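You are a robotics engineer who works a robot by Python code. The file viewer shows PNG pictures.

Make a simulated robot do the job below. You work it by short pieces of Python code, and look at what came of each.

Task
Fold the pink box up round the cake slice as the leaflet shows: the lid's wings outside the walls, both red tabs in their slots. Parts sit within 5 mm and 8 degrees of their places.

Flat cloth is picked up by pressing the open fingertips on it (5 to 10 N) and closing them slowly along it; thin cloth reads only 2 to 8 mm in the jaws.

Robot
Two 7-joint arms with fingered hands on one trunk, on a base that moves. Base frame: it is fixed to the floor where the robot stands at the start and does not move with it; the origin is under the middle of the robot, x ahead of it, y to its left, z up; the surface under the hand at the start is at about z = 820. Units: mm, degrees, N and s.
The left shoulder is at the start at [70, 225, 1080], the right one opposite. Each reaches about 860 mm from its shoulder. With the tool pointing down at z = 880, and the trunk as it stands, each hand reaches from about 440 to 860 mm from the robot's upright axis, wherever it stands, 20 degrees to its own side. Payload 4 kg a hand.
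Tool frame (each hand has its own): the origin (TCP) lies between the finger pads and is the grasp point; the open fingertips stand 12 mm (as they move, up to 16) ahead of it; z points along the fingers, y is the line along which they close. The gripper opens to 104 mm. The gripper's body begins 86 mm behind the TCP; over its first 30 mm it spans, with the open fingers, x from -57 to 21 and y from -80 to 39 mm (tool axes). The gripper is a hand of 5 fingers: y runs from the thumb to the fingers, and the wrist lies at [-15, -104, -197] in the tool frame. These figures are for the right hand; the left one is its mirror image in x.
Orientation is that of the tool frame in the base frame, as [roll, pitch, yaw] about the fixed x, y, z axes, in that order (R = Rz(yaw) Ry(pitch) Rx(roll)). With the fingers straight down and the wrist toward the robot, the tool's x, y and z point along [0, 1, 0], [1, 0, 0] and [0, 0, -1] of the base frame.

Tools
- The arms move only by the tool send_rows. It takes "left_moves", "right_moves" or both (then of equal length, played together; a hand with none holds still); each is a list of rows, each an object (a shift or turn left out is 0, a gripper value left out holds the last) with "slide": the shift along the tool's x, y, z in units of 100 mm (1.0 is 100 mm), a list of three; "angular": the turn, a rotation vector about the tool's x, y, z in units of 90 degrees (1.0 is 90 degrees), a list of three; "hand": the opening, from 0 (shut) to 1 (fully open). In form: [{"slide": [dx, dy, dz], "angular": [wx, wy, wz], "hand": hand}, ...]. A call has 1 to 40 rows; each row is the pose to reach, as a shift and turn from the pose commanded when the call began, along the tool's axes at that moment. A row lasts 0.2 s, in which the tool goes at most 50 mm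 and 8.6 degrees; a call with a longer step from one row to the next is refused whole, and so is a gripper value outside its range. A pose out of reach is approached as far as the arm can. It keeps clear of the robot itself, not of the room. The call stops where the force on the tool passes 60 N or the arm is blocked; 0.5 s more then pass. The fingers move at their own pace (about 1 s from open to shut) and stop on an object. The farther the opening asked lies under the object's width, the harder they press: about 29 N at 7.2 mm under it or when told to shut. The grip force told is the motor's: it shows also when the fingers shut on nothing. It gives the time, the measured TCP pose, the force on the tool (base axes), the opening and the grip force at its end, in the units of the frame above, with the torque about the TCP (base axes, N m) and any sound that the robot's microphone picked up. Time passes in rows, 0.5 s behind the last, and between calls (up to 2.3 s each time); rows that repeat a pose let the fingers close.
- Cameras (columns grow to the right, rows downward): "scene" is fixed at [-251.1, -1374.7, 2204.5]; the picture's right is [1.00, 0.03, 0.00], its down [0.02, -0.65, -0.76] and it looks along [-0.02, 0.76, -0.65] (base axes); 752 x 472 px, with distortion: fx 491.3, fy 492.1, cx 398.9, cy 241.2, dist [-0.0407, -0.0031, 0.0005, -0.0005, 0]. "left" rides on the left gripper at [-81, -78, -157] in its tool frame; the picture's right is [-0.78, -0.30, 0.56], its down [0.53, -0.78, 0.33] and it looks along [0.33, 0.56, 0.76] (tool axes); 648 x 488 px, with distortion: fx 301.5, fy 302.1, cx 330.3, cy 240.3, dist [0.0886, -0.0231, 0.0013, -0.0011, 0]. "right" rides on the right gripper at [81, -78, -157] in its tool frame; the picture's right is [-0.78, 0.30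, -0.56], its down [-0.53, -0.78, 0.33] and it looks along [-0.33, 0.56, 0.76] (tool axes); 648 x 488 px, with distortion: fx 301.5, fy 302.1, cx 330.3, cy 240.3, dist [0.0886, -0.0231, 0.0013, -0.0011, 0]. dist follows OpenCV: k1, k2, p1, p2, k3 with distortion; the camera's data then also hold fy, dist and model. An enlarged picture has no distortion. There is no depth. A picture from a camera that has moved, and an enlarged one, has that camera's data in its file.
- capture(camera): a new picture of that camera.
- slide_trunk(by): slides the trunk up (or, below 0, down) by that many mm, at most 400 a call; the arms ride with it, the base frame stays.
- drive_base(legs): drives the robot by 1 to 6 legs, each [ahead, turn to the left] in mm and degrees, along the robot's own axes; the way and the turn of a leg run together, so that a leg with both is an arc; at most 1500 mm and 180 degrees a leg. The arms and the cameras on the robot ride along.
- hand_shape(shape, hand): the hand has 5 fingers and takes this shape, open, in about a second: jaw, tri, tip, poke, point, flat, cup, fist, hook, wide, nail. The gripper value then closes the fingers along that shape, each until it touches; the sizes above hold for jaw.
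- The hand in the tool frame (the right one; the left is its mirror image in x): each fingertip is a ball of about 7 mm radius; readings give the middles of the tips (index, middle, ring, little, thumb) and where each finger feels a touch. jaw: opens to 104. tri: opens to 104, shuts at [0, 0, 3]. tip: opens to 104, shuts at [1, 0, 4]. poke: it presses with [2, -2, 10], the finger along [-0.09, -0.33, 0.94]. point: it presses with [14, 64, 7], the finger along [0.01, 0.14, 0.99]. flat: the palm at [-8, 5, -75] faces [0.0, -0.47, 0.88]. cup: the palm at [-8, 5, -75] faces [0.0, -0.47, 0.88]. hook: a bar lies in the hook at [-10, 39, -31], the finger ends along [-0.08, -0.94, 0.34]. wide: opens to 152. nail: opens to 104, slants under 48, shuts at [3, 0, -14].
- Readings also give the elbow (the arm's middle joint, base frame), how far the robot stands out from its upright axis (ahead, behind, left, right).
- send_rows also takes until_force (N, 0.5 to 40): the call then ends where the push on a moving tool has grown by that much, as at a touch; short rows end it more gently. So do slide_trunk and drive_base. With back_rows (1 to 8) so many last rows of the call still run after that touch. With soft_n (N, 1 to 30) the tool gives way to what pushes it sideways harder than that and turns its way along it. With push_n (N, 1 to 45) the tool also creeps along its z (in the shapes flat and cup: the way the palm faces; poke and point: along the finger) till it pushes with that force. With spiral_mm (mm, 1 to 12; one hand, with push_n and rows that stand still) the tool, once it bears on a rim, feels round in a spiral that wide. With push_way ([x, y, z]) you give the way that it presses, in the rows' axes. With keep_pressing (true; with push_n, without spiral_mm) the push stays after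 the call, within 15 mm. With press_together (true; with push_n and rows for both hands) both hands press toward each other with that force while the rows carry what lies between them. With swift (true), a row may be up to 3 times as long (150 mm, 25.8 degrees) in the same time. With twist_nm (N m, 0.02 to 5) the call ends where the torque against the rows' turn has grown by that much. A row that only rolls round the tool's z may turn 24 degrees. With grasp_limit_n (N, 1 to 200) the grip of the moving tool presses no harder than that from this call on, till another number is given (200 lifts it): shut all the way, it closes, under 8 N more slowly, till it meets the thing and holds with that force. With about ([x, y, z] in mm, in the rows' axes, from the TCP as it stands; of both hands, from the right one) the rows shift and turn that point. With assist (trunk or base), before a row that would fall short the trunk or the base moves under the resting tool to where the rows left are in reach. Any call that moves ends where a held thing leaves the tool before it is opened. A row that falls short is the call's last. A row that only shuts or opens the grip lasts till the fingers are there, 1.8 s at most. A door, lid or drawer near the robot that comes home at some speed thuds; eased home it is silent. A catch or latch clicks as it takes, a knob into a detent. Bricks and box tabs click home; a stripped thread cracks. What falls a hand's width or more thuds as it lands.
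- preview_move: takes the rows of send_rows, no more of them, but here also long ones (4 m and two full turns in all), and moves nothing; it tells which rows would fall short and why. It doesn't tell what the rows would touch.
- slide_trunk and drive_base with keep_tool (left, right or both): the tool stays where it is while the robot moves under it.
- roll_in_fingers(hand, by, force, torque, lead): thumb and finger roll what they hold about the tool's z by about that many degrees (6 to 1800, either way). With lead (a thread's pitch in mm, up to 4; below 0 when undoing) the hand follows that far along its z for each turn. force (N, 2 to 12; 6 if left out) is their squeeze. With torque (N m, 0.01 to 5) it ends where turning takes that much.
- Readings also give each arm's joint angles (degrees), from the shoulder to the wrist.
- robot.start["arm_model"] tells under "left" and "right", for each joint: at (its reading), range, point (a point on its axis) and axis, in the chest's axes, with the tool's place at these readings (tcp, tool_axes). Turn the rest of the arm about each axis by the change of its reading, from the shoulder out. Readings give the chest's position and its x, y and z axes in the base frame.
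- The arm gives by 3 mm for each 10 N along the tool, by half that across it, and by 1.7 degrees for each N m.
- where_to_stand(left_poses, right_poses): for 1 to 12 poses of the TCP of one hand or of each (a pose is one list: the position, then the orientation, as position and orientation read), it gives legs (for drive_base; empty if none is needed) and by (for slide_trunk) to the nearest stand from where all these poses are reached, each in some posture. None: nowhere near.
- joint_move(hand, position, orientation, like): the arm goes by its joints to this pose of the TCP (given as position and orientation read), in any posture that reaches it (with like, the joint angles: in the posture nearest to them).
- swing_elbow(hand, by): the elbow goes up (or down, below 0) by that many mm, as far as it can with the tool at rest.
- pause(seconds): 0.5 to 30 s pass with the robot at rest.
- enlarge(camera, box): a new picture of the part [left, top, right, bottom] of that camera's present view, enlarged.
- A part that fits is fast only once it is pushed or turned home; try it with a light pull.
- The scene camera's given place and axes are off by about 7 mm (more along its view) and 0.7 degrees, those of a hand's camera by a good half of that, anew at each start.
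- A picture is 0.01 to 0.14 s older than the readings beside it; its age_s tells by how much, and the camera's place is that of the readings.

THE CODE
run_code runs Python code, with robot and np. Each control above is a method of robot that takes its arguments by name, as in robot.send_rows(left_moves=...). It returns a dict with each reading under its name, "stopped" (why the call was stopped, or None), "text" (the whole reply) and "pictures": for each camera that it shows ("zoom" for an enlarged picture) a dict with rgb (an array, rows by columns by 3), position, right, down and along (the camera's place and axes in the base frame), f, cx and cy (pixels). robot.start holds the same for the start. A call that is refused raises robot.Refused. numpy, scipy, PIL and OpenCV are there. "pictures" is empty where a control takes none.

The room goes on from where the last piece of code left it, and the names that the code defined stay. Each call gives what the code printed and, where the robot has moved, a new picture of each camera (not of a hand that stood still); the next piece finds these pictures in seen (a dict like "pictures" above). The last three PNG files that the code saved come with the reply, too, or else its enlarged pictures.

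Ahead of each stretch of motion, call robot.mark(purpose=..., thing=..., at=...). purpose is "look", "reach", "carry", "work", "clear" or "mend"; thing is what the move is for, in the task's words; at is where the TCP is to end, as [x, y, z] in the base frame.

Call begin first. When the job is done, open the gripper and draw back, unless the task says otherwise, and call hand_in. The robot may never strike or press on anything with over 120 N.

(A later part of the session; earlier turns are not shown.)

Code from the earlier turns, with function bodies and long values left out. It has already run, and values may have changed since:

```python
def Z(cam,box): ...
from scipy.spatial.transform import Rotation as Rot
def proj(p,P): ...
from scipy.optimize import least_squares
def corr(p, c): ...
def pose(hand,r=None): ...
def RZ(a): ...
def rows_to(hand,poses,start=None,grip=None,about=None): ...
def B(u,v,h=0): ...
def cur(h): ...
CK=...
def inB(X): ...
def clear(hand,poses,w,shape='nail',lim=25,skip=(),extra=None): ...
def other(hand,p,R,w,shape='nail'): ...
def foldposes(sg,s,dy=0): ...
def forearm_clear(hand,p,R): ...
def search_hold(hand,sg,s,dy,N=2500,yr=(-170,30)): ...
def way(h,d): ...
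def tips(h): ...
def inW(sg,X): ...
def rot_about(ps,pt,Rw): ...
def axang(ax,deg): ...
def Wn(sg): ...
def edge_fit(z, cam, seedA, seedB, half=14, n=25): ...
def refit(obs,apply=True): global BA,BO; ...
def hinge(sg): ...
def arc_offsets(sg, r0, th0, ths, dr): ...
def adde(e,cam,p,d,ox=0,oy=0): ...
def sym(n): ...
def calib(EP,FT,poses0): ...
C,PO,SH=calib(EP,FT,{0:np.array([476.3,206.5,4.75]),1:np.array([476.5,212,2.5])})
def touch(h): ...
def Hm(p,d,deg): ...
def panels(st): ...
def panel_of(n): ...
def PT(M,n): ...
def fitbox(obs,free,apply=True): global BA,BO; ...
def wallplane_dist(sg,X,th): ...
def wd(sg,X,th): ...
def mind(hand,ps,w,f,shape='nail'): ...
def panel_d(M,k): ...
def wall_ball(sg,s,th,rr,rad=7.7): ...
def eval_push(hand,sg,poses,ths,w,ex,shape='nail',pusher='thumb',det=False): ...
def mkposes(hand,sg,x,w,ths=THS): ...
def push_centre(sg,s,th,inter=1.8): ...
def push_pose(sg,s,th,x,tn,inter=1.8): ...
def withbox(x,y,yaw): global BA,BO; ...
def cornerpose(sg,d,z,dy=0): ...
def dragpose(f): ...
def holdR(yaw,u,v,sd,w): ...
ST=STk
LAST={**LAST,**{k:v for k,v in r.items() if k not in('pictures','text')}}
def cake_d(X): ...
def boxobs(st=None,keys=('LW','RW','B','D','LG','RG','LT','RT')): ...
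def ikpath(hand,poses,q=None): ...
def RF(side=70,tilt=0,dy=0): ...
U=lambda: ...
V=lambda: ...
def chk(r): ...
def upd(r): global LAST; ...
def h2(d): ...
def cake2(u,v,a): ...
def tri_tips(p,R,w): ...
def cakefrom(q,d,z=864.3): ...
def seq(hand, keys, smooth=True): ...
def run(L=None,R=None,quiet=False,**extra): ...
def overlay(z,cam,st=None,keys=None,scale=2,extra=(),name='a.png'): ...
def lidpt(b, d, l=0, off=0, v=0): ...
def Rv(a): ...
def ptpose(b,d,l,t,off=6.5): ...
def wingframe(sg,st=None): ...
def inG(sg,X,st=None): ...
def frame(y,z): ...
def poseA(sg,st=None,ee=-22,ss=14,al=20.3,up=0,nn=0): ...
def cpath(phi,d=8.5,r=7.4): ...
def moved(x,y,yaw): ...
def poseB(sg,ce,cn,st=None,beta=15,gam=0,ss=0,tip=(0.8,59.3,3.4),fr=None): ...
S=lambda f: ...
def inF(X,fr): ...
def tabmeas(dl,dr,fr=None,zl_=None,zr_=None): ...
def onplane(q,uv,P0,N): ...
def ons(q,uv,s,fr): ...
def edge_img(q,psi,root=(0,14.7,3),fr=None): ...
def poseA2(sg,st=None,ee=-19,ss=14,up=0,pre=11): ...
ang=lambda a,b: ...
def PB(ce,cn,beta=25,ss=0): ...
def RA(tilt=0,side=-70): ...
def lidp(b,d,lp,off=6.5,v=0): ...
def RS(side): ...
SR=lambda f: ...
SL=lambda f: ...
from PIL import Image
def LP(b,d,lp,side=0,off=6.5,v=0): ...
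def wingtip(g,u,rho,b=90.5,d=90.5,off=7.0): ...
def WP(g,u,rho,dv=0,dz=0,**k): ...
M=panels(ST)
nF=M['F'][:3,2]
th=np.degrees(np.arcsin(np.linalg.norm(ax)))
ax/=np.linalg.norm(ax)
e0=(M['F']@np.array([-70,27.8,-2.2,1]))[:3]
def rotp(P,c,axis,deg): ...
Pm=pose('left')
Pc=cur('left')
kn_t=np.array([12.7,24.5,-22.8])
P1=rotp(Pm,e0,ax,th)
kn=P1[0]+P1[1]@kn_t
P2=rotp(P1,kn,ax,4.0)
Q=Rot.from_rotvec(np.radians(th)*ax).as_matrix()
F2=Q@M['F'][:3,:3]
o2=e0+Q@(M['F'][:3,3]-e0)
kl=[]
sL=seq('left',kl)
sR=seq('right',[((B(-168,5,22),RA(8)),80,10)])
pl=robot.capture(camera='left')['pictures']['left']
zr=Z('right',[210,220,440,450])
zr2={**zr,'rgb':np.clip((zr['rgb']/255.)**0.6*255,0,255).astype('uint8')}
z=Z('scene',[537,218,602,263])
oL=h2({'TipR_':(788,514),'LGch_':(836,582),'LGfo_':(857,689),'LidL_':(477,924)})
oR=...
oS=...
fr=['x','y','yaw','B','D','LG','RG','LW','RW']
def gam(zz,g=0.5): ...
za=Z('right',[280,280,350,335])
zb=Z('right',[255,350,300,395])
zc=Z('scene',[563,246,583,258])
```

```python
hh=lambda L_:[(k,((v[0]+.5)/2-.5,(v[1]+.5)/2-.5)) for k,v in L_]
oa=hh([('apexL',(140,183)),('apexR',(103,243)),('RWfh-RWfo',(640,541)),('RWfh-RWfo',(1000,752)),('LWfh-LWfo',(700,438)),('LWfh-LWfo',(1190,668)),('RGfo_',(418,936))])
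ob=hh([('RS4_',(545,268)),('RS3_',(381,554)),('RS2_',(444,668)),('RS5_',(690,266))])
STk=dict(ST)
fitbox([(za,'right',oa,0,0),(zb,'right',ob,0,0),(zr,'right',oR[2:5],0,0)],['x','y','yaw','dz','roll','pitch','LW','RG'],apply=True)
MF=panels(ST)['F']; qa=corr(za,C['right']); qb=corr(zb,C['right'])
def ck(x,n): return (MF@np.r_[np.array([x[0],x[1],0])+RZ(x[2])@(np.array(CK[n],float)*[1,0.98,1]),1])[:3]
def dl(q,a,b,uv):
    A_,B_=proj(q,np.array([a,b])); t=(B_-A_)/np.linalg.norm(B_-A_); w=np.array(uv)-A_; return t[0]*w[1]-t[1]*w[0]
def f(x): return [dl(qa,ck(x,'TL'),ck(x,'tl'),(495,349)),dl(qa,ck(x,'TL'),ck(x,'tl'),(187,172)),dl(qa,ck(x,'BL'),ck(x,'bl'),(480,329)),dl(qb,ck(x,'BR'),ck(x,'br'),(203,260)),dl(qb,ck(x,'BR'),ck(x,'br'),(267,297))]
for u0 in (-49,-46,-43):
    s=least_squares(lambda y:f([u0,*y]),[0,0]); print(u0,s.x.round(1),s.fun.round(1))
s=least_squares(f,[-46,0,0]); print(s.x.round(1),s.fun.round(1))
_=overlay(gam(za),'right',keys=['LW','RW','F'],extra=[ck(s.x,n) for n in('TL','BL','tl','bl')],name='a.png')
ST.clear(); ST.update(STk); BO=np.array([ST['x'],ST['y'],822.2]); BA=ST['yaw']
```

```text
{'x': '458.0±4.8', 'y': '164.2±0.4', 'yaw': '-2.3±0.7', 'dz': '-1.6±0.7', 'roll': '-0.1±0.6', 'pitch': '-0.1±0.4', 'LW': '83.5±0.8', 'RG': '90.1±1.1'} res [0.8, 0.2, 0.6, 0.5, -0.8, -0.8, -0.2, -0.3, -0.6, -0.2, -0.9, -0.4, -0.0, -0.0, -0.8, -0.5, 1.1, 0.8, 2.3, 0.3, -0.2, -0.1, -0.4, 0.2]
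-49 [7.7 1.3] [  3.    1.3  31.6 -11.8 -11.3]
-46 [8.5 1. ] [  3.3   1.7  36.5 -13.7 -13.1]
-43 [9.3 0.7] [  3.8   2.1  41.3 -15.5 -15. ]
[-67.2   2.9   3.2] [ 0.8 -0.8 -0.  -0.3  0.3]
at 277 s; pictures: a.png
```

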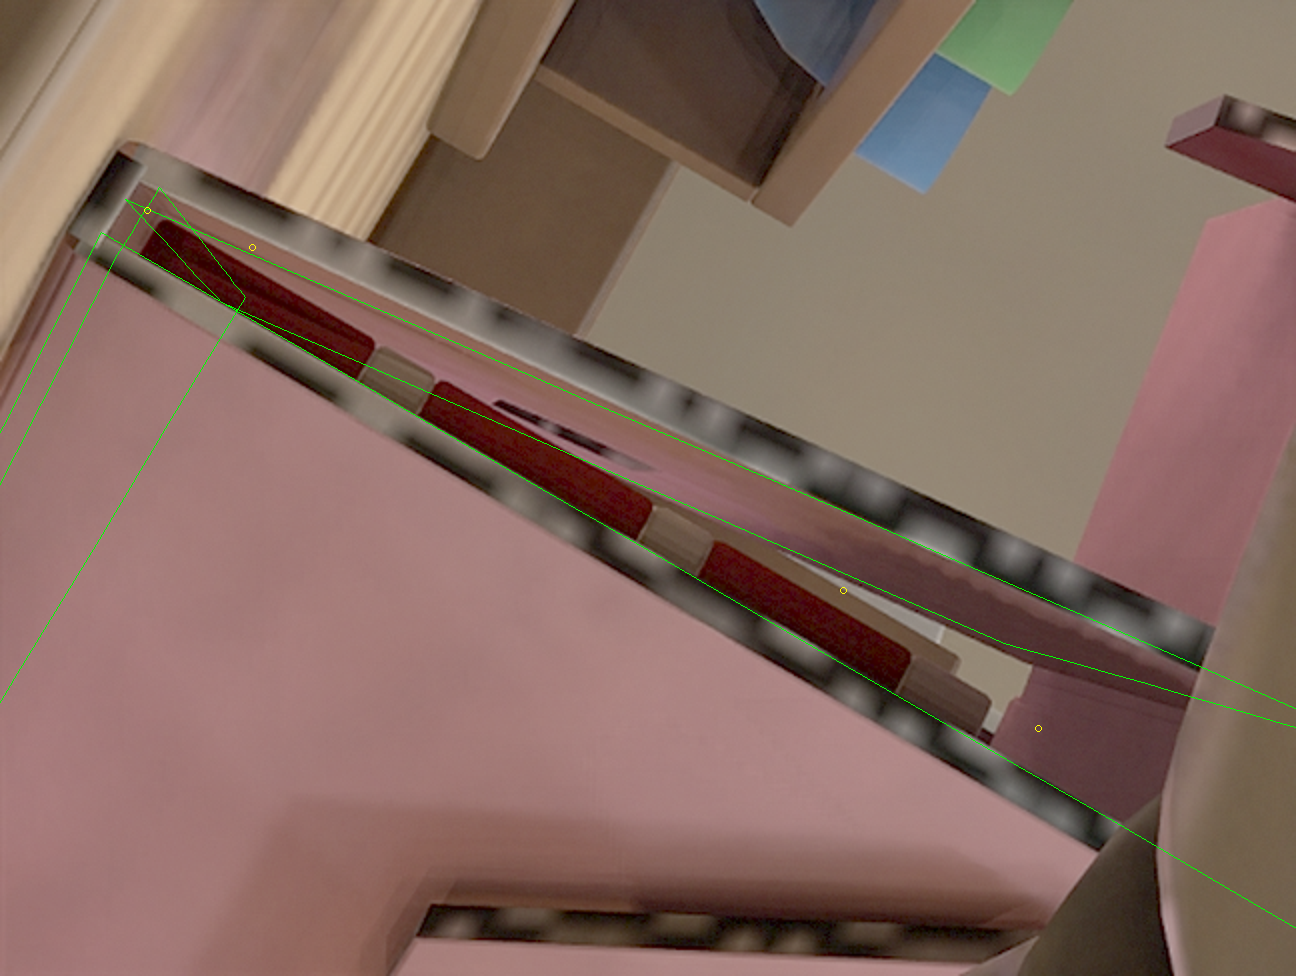

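```python
for fr_ in (['y','yaw','dz','roll','pitch','LW','RG'],['x','y','yaw','dz','roll','pitch','LW','RG']):
    fitbox([(za,'right',oa,0,0),(zb,'right',ob,0,0),(zr,'right',oR[2:5],0,0)],fr_,apply=True)
    MF=panels(ST)['F']
    def f(x): return [dl(qa,ck(x,'TL'),ck(x,'tl'),(495,349)),dl(qa,ck(x,'TL'),ck(x,'tl'),(187,172)),dl(qb,ck(x,'BR'),ck(x,'br'),(203,260)),dl(qb,ck(x,'BR'),ck(x,'br'),(267,297))]
    print('old pose residuals',np.round(f([-46,-1.2,-1.3]),1))
    for u0 in (-49,-46,-43):
        s=least_squares(lambda y:f([u0,*y]),[0,0]); x=[u0,*s.x]; print(u0,s.x.round(1),s.fun.round(1),'TL,tl px',(proj(qa,np.array([ck(x,'TL'),ck(x,'tl')]))*2).round(0).tolist())
    ST.clear(); ST.update(STk); BO=np.array([ST['x'],ST['y'],822.2]); BA=ST['yaw']
print(np.linalg.inv(MF)@np.r_[qa['position'],1])
```

```text
{'y': '164.1±0.5', 'yaw': '-1.5±0.2', 'dz': '-1.9±0.7', 'roll': '-0.3±0.6', 'pitch': '0.1±0.4', 'LW': '83.7±0.8', 'RG': '90.1±1.0'} res [0.7, -0.0, 0.4, 0.4, -0.5, -0.5, -0.2, -0.2, -0.6, -0.1, -0.9, -0.3, 0.0, 0.2, -1.1, -0.8, 1.2, 0.7, 2.9, 0.2, -0.1, -0.0, -0.4, 0.2]
old pose residuals [ 74.3  72.9 117.7 118.1]
-49 [6.7 0.7] [ 0.6 -0.6 -0.2  0.2] TL,tl px [[1004.0, 707.0], [163.0, 221.0]]
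-46 [7.4 0.3] [ 0.6 -0.6 -0.2  0.2] TL,tl px [[996.0, 703.0], [167.0, 222.0]]
-43 [ 8.  -0.1] [ 0.6 -0.6 -0.2  0.2] TL,tl px [[988.0, 698.0], [170.0, 224.0]]
{'x': '458.0±4.8', 'y': '164.2±0.4', 'yaw': '-2.3±0.7', 'dz': '-1.6±0.7', 'roll': '-0.1±0.6', 'pitch': '-0.1±0.4', 'LW': '83.5±0.8', 'RG': '90.1±1.1'} res [0.8, 0.2, 0.6, 0.5, -0.8, -0.8, -0.2, -0.3, -0.6, -0.2, -0.9, -0.4, -0.0, -0.0, -0.8, -0.5, 1.1, 0.8, 2.3, 0.3, -0.2, -0.1, -0.4, 0.2]
old pose residuals [ 77.4  75.6 120.8 121.4]
-49 [7.1 0.7] [ 0.8 -0.8 -0.3  0.3] TL,tl px [[989.0, 699.0], [169.0, 223.0]]
-46 [7.8 0.3] [ 0.8 -0.8 -0.3  0.3] TL,tl px [[982.0, 695.0], [172.0, 225.0]]
-43 [ 8.5 -0.2] [ 0.8 -0.8 -0.3  0.3] TL,tl px [[975.0, 691.0], [176.0, 227.0]]
[-348.14151336  -83.6943845    13.33090504    1.        ]
at 277 s; pictures: none, as the robot has not moved
```

```python
ST.update(x=450.2,y=164.0,yaw=-1.6,B=88.3,D=93,RG=90,RW=90,LW=83,LG=6); BO=np.array([450.2,164,822.2]); BA=-1.6
pc=cur('left')
sL=seq('left',[((pc[0]-[0,0,1.5],pc[1]),76,4),((pc[0]-[0,0,1.5],pc[1]),76,6)])
kr=[((B(-138,1.5,21),RA(6)),48,4),((B(-129,0.8,19),RA(8)),30,3),((B(-128.5,0.5,18),RA(8)),10,3)]
sR=seq('right',kr)
for i in range(0,10): print(i,clear('right',[sR[0][i]],sR[1][i],'tri',lim=10,extra={**boxobs(ST,('LW','RW','RG','LG')),**other('left',*pose('left'),76,'tip')},skip=('cake',)))
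robot.mark(purpose='work',thing='left wall of the pink box (press upright under the lid)',at=kr[-1][0][0].tolist())
r=run(L=(sL[0],None),R=sR,grasp_limit_n=14)
print([inB(t) for t in tips('right')],[inB(t) for t in tips('left')])
st={**ST,'LW':90}
zl=Z('left',[210,220,500,488]); overlay(zl,'left',st,name='a.png')
zr=Z('right',[210,230,440,450]); zr2=gam(zr,0.6); overlay(zr2,'right',st,name='b.png')
z=Z('scene',[537,218,602,263]); _=overlay(z,'scene',st,name='c.png')
```

```text
0 {'table': (3.0, 'indextip', 0)}
1 {'table': (3.6, 'indextip', 0)}
2 {'table': (4.1, 'indextip', 0)}
3 {'table': (4.4, 'indextip', 0)}
4 {'table': (3.8, 'indextip', 0), 'LW': (9.2, 'curl', 0)}
5 {'table': (3.1, 'indextip', 0), 'LW': (5.8, 'curl', 0), 'RW': (9.3, 'thumbtip', 0), 'RG': (7.4, 'thumbtip', 0), 'LG': (8.4, 'curl', 0)}
6 {'table': (2.6, 'indextip', 0), 'LW': (4.3, 'curl', 0), 'RW': (6.1, 'thumbtip', 0), 'RG': (4.5, 'thumbtip', 0), 'LG': (6.9, 'curl', 0)}
7 {'table': (2.7, 'indextip', 0), 'LW': (1.0, 'indextip', 0), 'RW': (3.1, 'thumbtip', 0), 'RG': (2.4, 'thumbtip', 0), 'LG': (6.7, 'curl', 0)}
8 {'table': (2.8, 'indextip', 0), 'LW': (-2.2, 'indextip', 0), 'RW': (0.1, 'thumbtip', 0), 'RG': (1.3, 'thumbtip', 0), 'LG': (6.6, 'curl', 0)}
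9 {'table': (3.0, 'indextip', 0), 'LW': (-5.4, 'indextip', 0), 'RW': (-3.0, 'thumbtip', 0), 'RG': (1.4, 'thumbtip', 0), 'LG': (6.6, 'curl', 0)}
time: 280.2 | left_position: [362.2, 167.1, 868.3] | left_orientation: [-159.4, 5.9, 0.7] | left_wrist_force: [-0.5, -0.7, 6.4] | left_torque: [0.0, -0.09, -0.03] | left_grip_width: 76.2 | left_grip_force: 0.1 | left_fingertips: [[-0.2, 36.5, 4.3], [7.9, -3.8, -53.4], [25.0, -5.2, -61.8], [37.4, -6.6, -67.8], [0.0, -54.2, 3.3]] | left_touch: [-, [13.5, 21.4, -23.8], -, -, [2.3, -50.5, 8.6]] | left_joint angles: [75.7, 11.5, -101.6, 83.4, 89.6, -61.2, -23.6] | right_position: [319.9, 169.8, 841.3] | right_orientation: [-158.1, 68.7, -161.0] | right_wrist_force: [0.0, 1.4, 0.1] | right_torque: [-0.02, 0.0, 0.03] | right_grip_width: 17.7 | right_grip_force: 11.1 | right_fingertips: [[8.0, 13.5, 2.9], [-9.0, 15.5, 2.9], [-25.2, -7.5, -61.9], [-35.3, -7.1, -67.5], [0.1, -12.9, 1.6]] | right_touch: [[7.8, 7.6, 6.0], [-9.9, 11.4, 5.7], -, -, [-1.0, -8.9, 2.9]] | right_joint angles: [34.1, 34.6, -102.3, 115.6, -46.1, -62.1, 10.2] | left joints allow a turn about the tool's z of: [70.0, -150.0] | right joints allow a turn about the tool's z of: [180.0, -150.0]
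[array([-130.5,   14.4,    8.8]), array([-124.7,   18.5,   24.4]), array([-180.1,    0.8,   64.5]), array([-181.8,    2.7,   75.7]), array([-129. ,  -10.7,   20.2])] [array([-88.6, -32.1,  29.3]), array([-74.3, -14.1,  96.3]), array([-56.4, -15. , 102.9]), array([-43.4, -15.2, 107.7]), array([-88.5,  52.5,  62. ])]
at 281 s; pictures: scene, right, a.png, b.png, c.png
```

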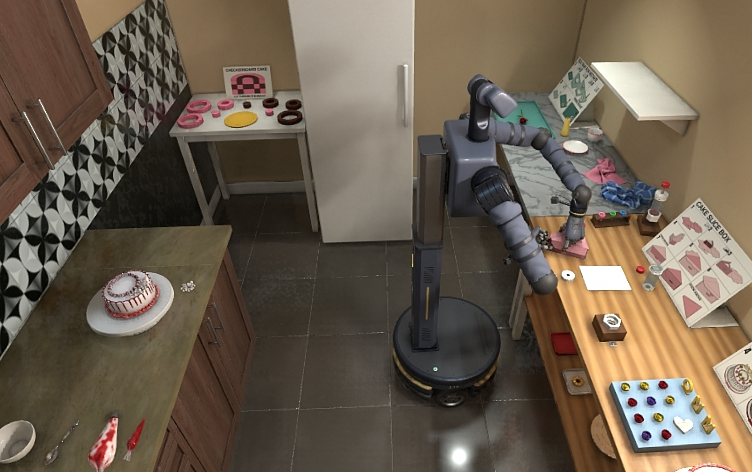

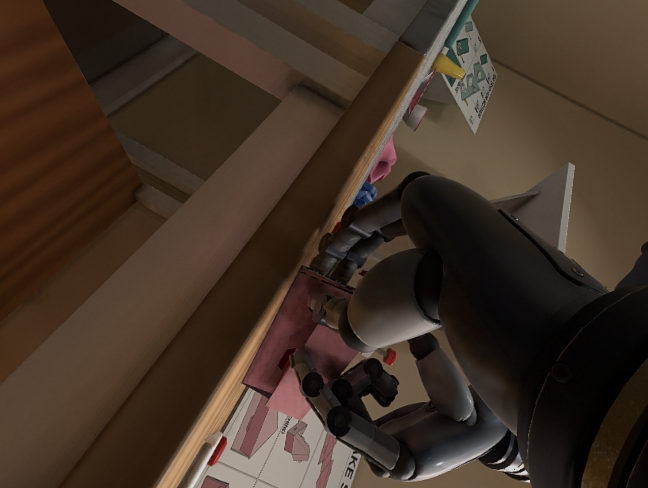

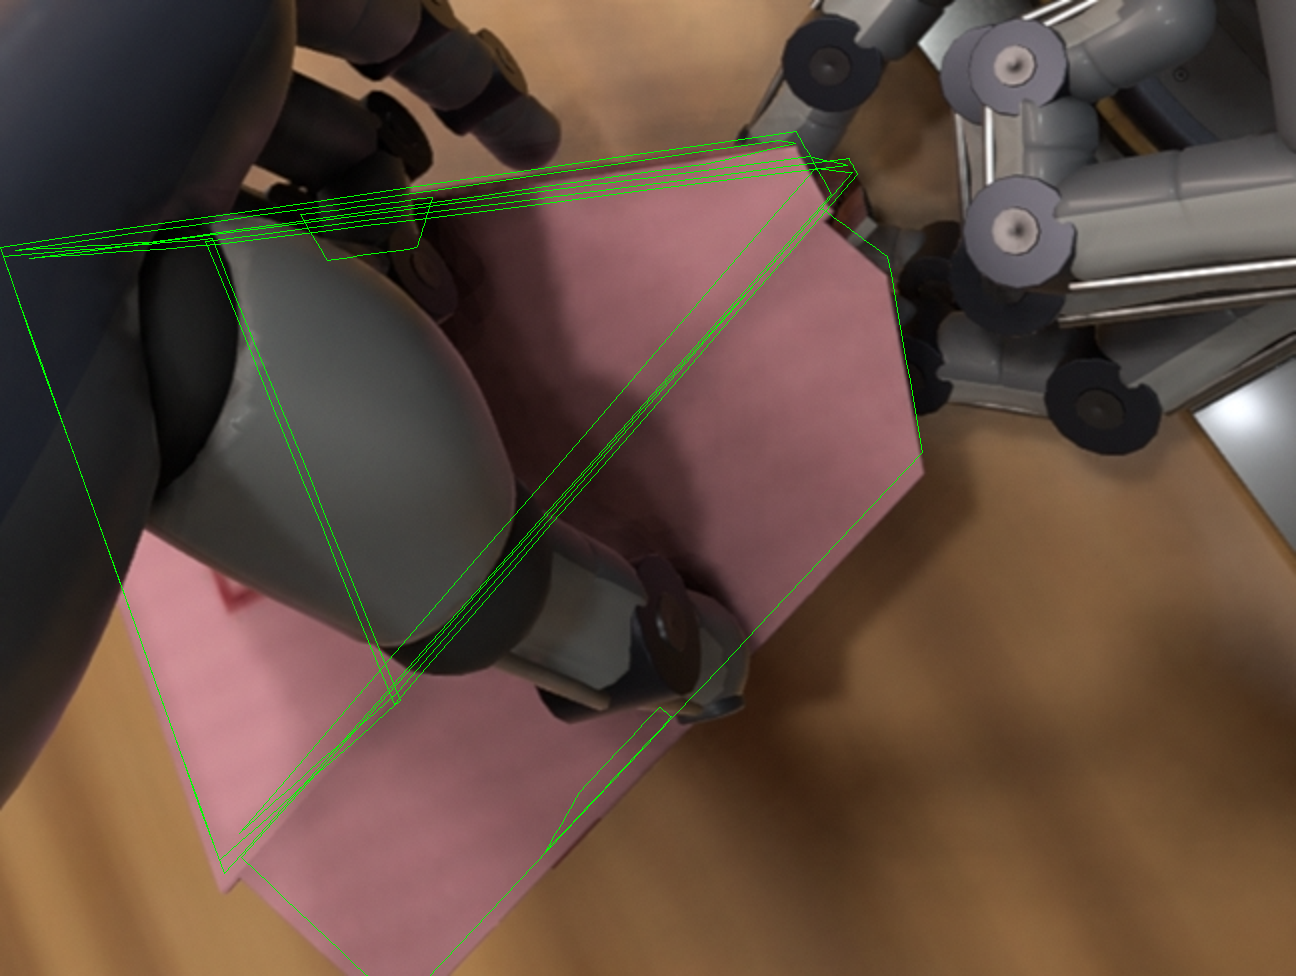

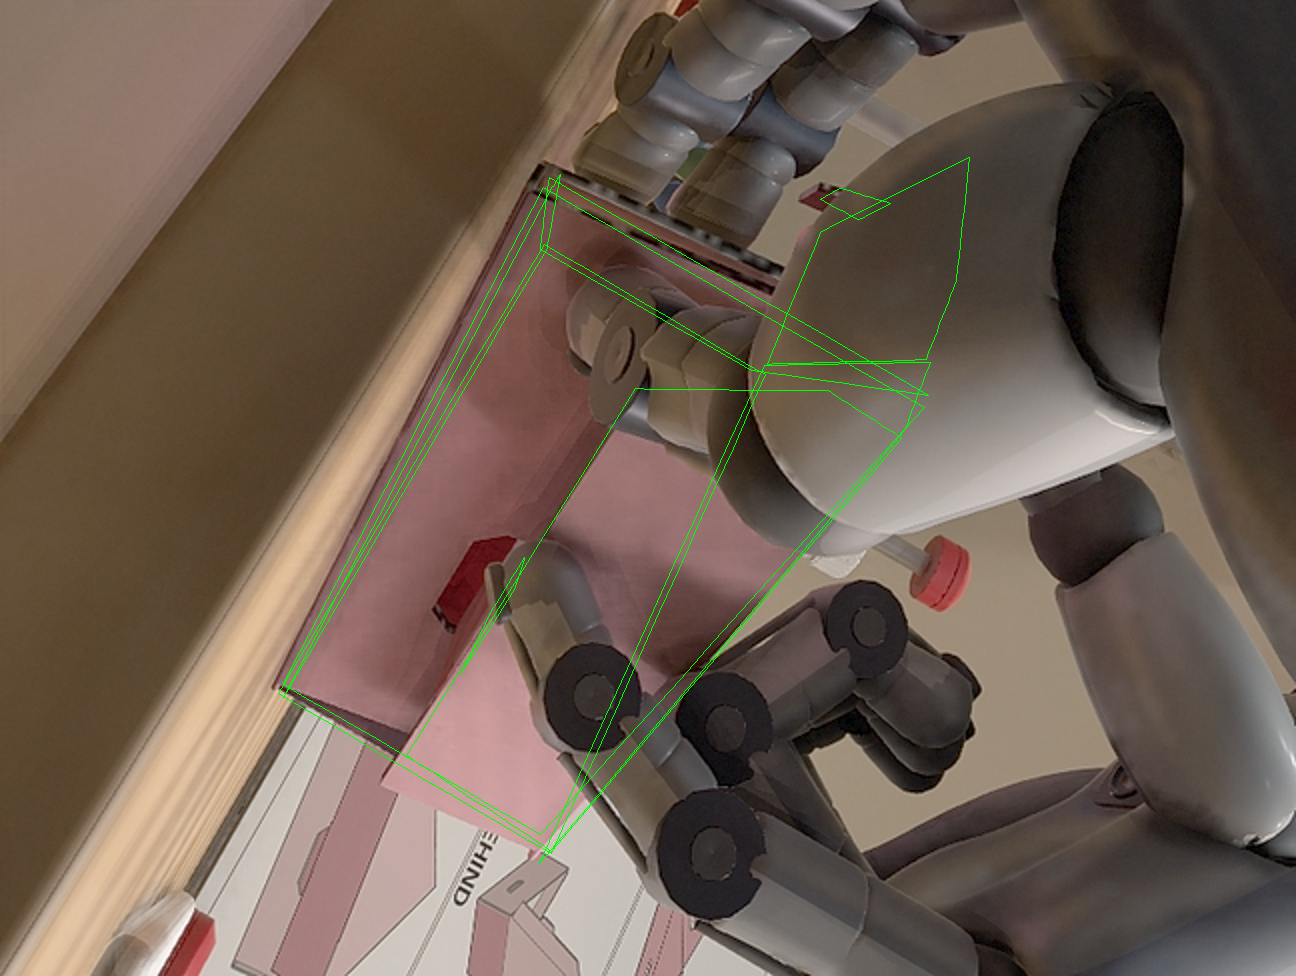

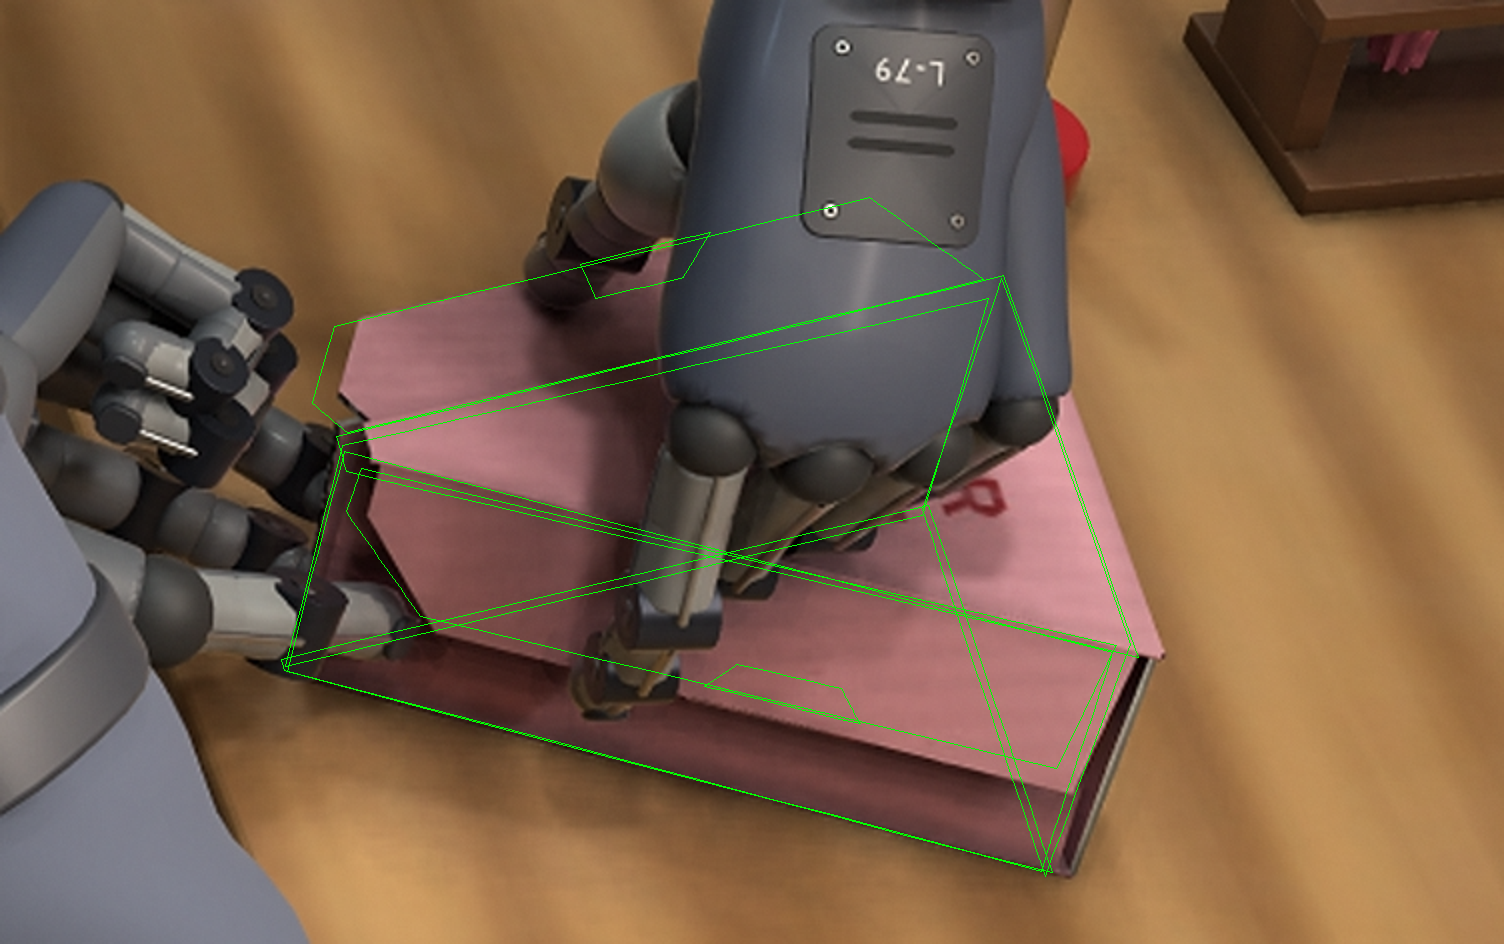

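```python
oL=h2({'TipR_':(795,145),'LGch_':(886,272),'LGfo_':(924,472),'LidL_':(224,892)})
oR=hh([('apexR_',(527,188)),('apexL_',(541,162)),('FbR_',(274,687)),('RGbo_',(382,784)),('LidR_',(531,858)),('LWfh-LWfo',(778,277)),('RWfh-RWfo',(772,291)),('RWbh-RWbo',(398,736))])
oS=h2({'FbR_':(1062,875),'LidR_':(1165,654),'RGbo_':(1076,796),'LGfo_':(361,319),'LGch_':(341,393),'TipR_':(373,457)})
fitbox([(zl,'left',oL,0,0)],['x','y','yaw','LG'],apply=False)
fitbox([(zr,'right',oR,0,0)],['y','yaw','dz','RG','LW','RW'],apply=False)
fitbox([(z,'scene',oS,0,0)],['x','y','yaw','B','RG','LG'],apply=False)
kr=[((B(-129,1.5,18.5),RA(0)),26,2),((B(-129,2,15),RA(-20)),26,3),((B(-128.5,1.5,14.5),RA(-20)),12,3)]
sR=seq('right',kr)
for i in range(len(sR[0])): print(i,clear('right',[sR[0][i]],sR[1][i],'tri',lim=10,extra={**boxobs({**ST,'LW':87,'RG':84},('LW','RW','RG','LG','D')),**other('left',*pose('left'),76,'tip')},skip=('cake',)))
for g in (40,50,55,60,65): print(g,clear('right',[sR[0][-1]],19,'tri',lim=10,extra=boxobs({**ST,'LG':g},('LG',)),skip=('cake','table')))
print(robot.preview_move(right_moves=rows_to('right',sR[0],cur('right'),sR[1]/104))['text'])
```

```text
{'x': '451.0±0.4', 'y': '165.9±0.5', 'yaw': '-1.4±0.3', 'LG': '1.4±5.7'} res [-0.0, -0.5, 0.4, -0.3, 0.3, 0.1, -1.3, 0.5]
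{'y': '164.4±0.5', 'yaw': '-1.5±0.3', 'dz': '-1.5±0.4', 'RG': '81.8±1.2', 'LW': '84.1±1.3', 'RW': '95.9±1.5'} res [-0.3, -1.1, -0.6, -0.3, -1.4, -0.3, 0.8, 0.2, 2.8, 1.2, 0.0, -0.8, 0.6]
{'x': '453.3±1.2', 'y': '163.3±0.8', 'yaw': '-1.4±0.7', 'B': '87.1±0.7', 'RG': '79.0±3.0', 'LG': '9.5±1.6'} res [1.2, 1.8, 0.2, -0.5, -0.6, -0.1, -0.4, 0.1, -0.5, -0.6, 0.4, 0.0]
0 {'table': (3.8, 'indextip', 0), 'LW': (2.1, 'indextip', 0), 'RW': (2.1, 'thumbtip', 0), 'RG': (0.9, 'thumbtip', 0), 'LG': (6.2, 'curl', 0), 'D': (7.3, 'curl', 0)}
1 {'table': (5.2, 'indextip', 0), 'LW': (4.0, 'indextip', 0), 'RW': (3.7, 'thumbtip', 0), 'RG': (2.2, 'thumbtip', 0), 'LG': (5.9, 'curl', 0), 'D': (7.4, 'curl', 0)}
2 {'table': (6.8, 'indextip', 0), 'LW': (3.2, 'indextip', 0), 'RW': (3.2, 'thumbtip', 0), 'RG': (4.5, 'thumbtip', 0), 'LG': (6.0, 'curl', 0), 'D': (7.5, 'curl', 0)}
3 {'table': (5.5, 'thumbtip', 0), 'LW': (2.1, 'indextip', 0), 'RW': (2.6, 'thumbtip', 0), 'RG': (7.9, 'thumbtip', 0), 'LG': (5.9, 'curl', 0), 'D': (7.7, 'curl', 0)}
4 {'table': (2.2, 'thumbtip', 0), 'LW': (0.7, 'indextip', 0), 'RW': (1.7, 'thumbtip', 0), 'RG': (8.8, 'curl', 0), 'LG': (4.8, 'curl', 0), 'D': (8.3, 'curl', 0)}
5 {'table': (2.8, 'thumbtip', 0), 'LW': (-1.3, 'indextip', 0), 'RW': (-0.3, 'thumbtip', 0), 'RG': (8.7, 'curl', 0), 'LG': (4.7, 'curl', 0), 'D': (8.4, 'curl', 0)}
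6 {'table': (3.4, 'thumbtip', 0), 'LW': (-3.5, 'indextip', 0), 'RW': (-2.2, 'thumbtip', 0), 'RG': (8.5, 'curl', 0), 'LG': (4.4, 'curl', 0), 'D': (8.2, 'curl', 0)}
7 {'table': (4.1, 'thumbtip', 0), 'LW': (-5.9, 'indextip', 0), 'RW': (-4.1, 'thumbtip', 0), 'RG': (8.2, 'curl', 0), 'LG': (4.2, 'curl', 0), 'D': (8.0, 'curl', 0)}
40 {'LG': (3.0, 'index3', 0)}
50 {'LG': (0.4, 'index3', 0)}
55 {'LG': (-0.7, 'index3', 0)}
60 {'LG': (-1.4, 'index3', 0)}
65 {'LG': (-2.4, 'index', 0)}
every row is in reach
right fingertips at the last pose, as now bent (base frame): [[323.0, 185.0, 832.0], [327.0, 180.0, 847.0], [268.0, 151.0, 878.0], [268.0, 146.0, 890.0], [322.0, 161.0, 833.0]]
at 281 s; pictures: scene
```

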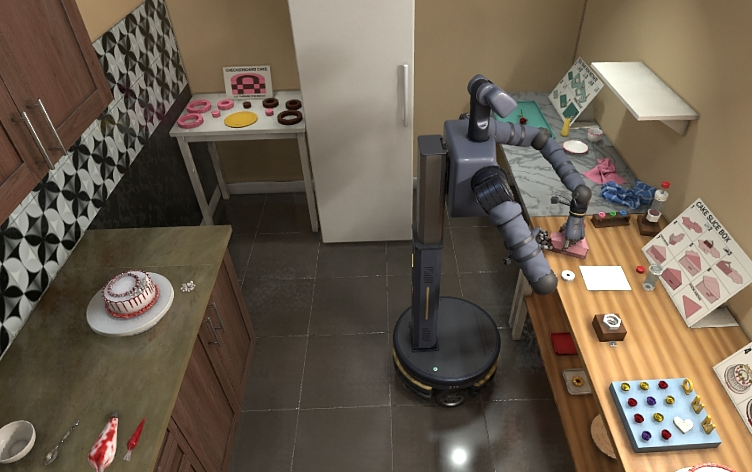

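```python
kr=[((B(-129,1.5,18.5),RA(0)),27,2),((B(-129,2,16),RA(-20)),27,3),((B(-128.5,1,14.3),RA(-20)),12,3)]
sR=seq('right',kr)
robot.mark(purpose='mend',thing='left wall of the pink box (press upright under the lid)',at=kr[-1][0][0].tolist())
r=run(R=sR,grasp_limit_n=16)
print([inB(t) for t in tips('right')],[inB(t) for t in tips('left')],r['left_wrist_force'],r.get('left_touch'))
st={**ST,'LW':90}
zl=Z('left',[210,220,500,488]); overlay(zl,'left',st,name='a.png')
zr=Z('right',[210,230,440,450]); zr2=gam(zr,0.6); overlay(zr2,'right',st,name='b.png')
z=Z('scene',[537,218,602,263]); _=overlay(z,'scene',st,name='c.png')
```

```text
time: 283.4 | right_position: [319.1, 170.1, 837.6] | right_orientation: [133.2, 62.0, 135.4] | right_wrist_force: [-1.2, 0.5, 0.6] | right_torque: [-0.09, -0.04, 0.12] | right_grip_width: 21.8 | right_grip_force: 16.5 | right_fingertips: [[7.9, 12.3, 1.9], [-9.0, 19.7, 3.2], [-25.2, -7.5, -61.9], [-36.1, -7.9, -67.1], [0.2, -11.2, 0.8]] | right_touch: [-, [-11.1, 15.1, 7.2], -, -, [2.5, -5.8, 4.6]] | right_joint angles: [28.1, 37.5, -100.5, 106.6, -78.8, -56.9, 53.4] | right joints allow a turn about the tool's z of: [150.0, -180.0]
[array([-132.2,   16.7,   12. ]), array([-125.2,   18.4,   29.1]), array([-180.7,  -20.2,   55. ]), array([-181.8,  -24.7,   66.1]), array([-130.5,   -7.9,   11.1])] [array([-90.1, -32.6,  27.7]), array([-74.1, -15.1,  95.1]), array([-56.5, -14.6, 101.9]), array([-43.6, -14.8, 106.7]), array([-86.8,  51.8,  60.9])] [0.2, -0.5, 5.1] [[1.7, 32.8, 6.8], [13.6, 19.6, -25.1], None, None, [3.0, -50.5, 8.3]]
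at 283 s; pictures: scene, right, a.png, b.png, c.png
```

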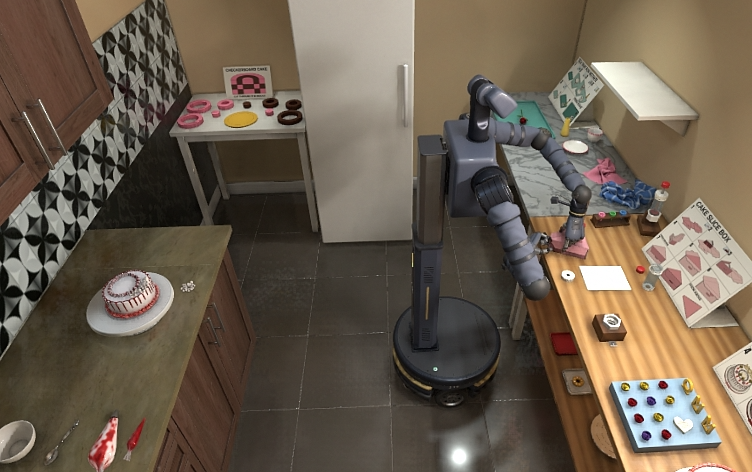

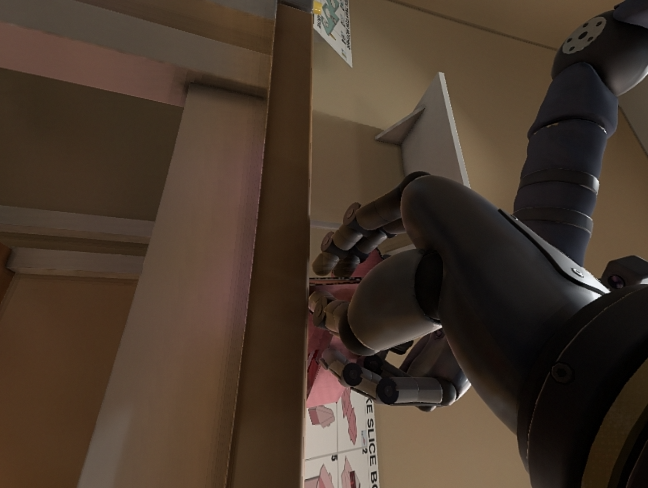

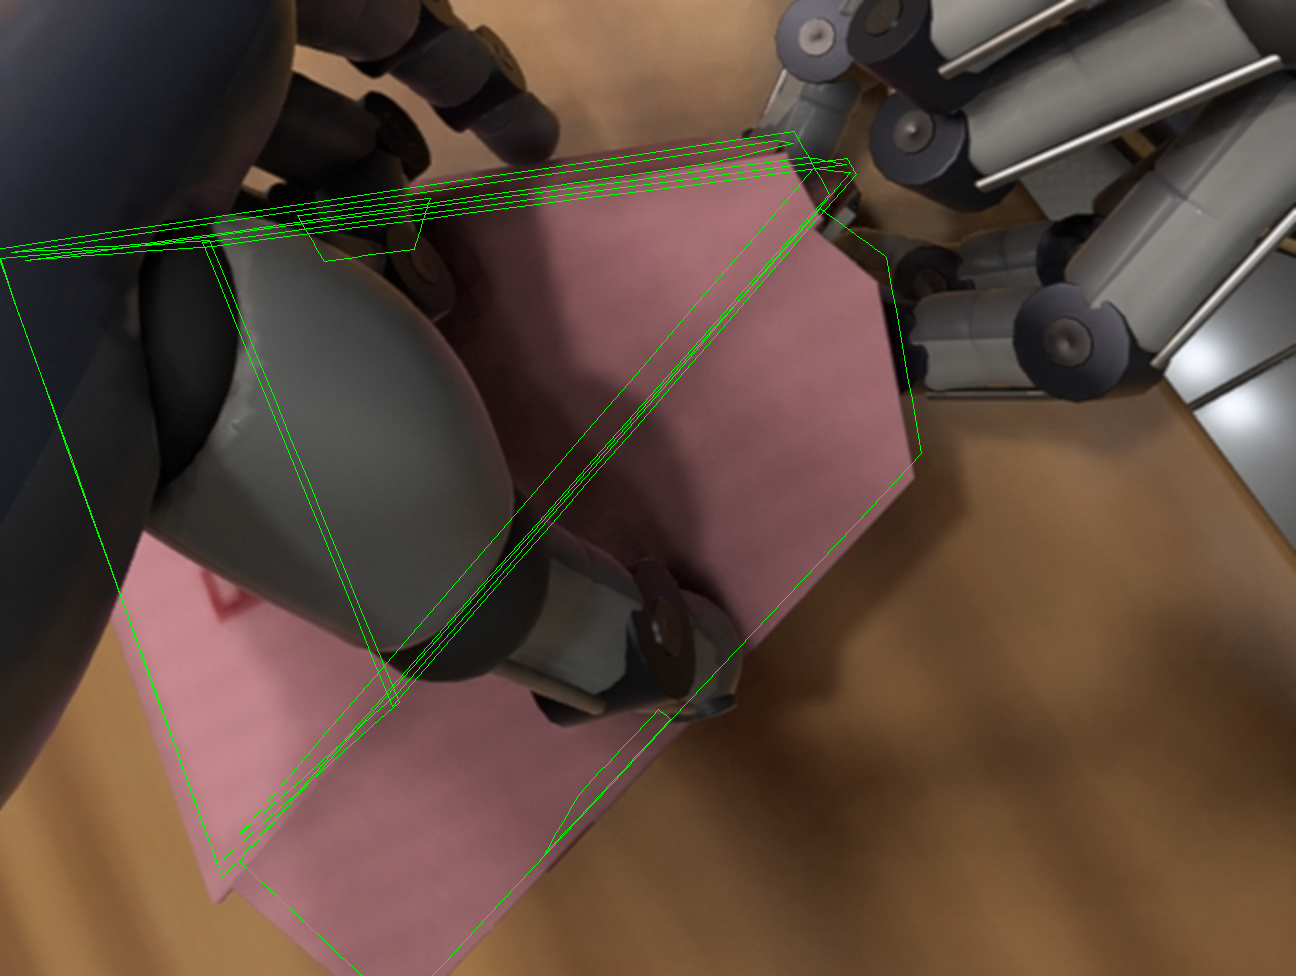

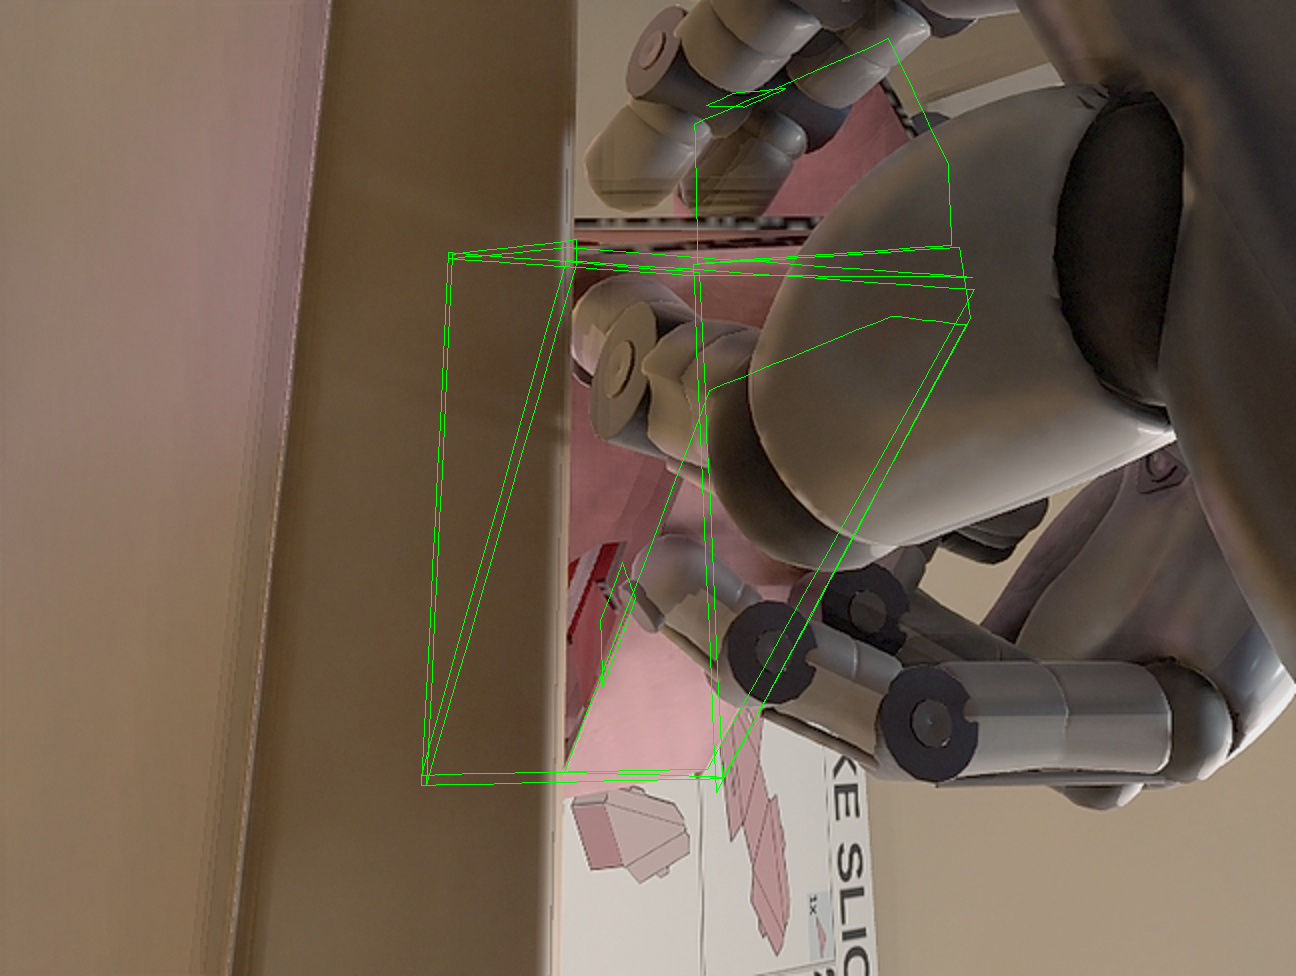

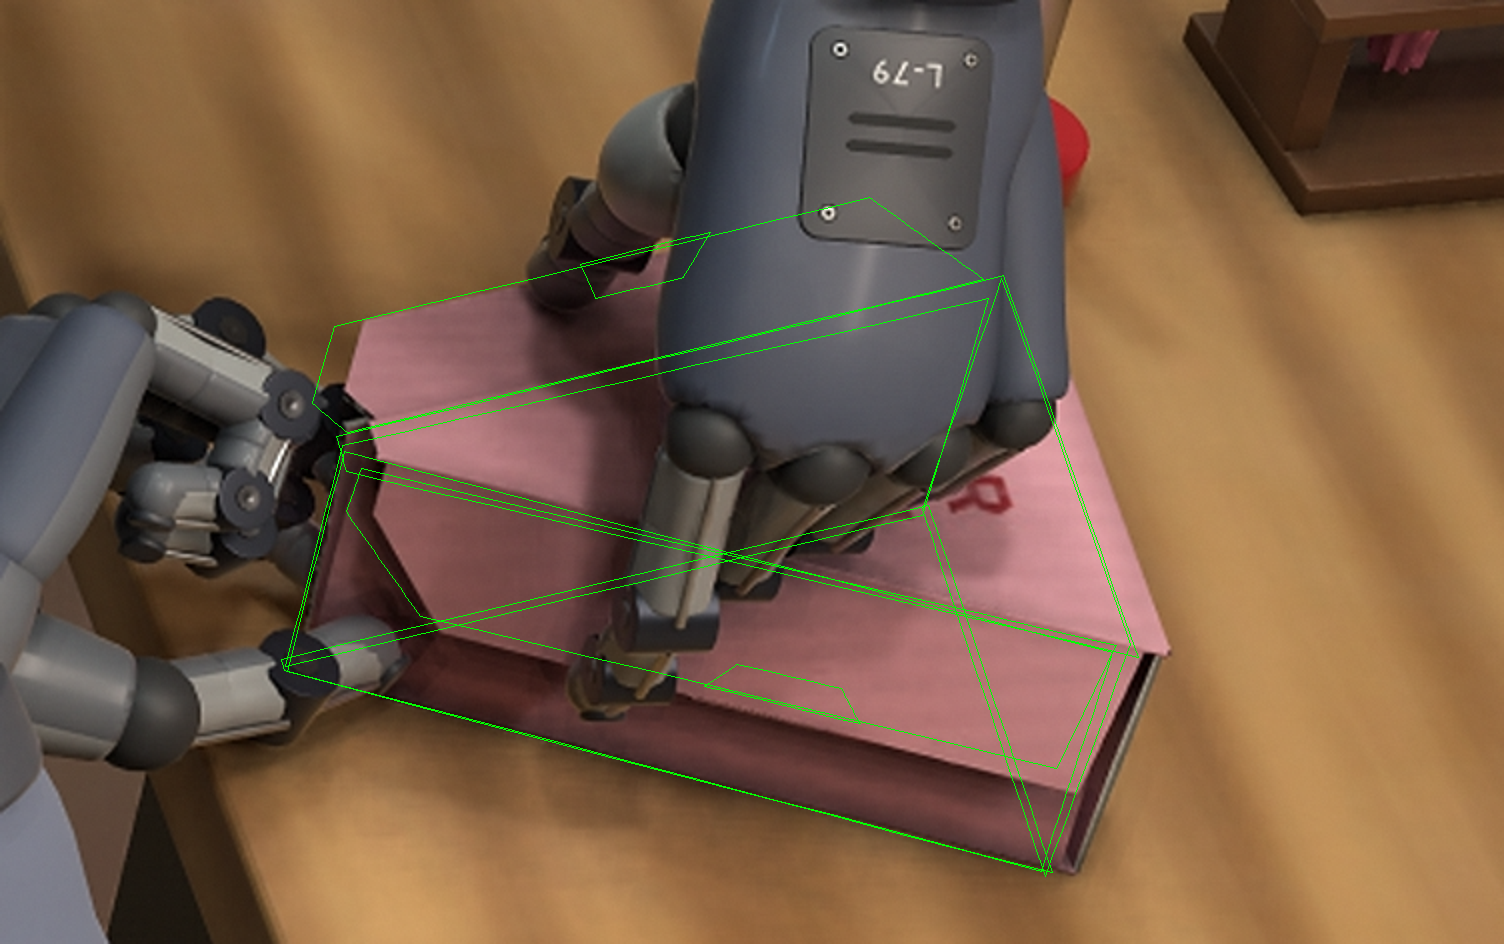

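```python
za=Z('left',[375,245,435,295]); Image.fromarray(gam(za,0.6)['rgb']).resize((1296,976),Image.BICUBIC).save('a.png')
zb=Z('right',[300,255,370,305]); Image.fromarray(gam(zb)['rgb']).resize((1296,976),Image.BICUBIC).save('b.png')
zc=Z('right',[295,335,345,405]); Image.fromarray(gam(zc)['rgb']).resize((1296,976),Image.BICUBIC).save('c.png')
```

```text
at 283 s; pictures: a.png, b.png, c.png
```

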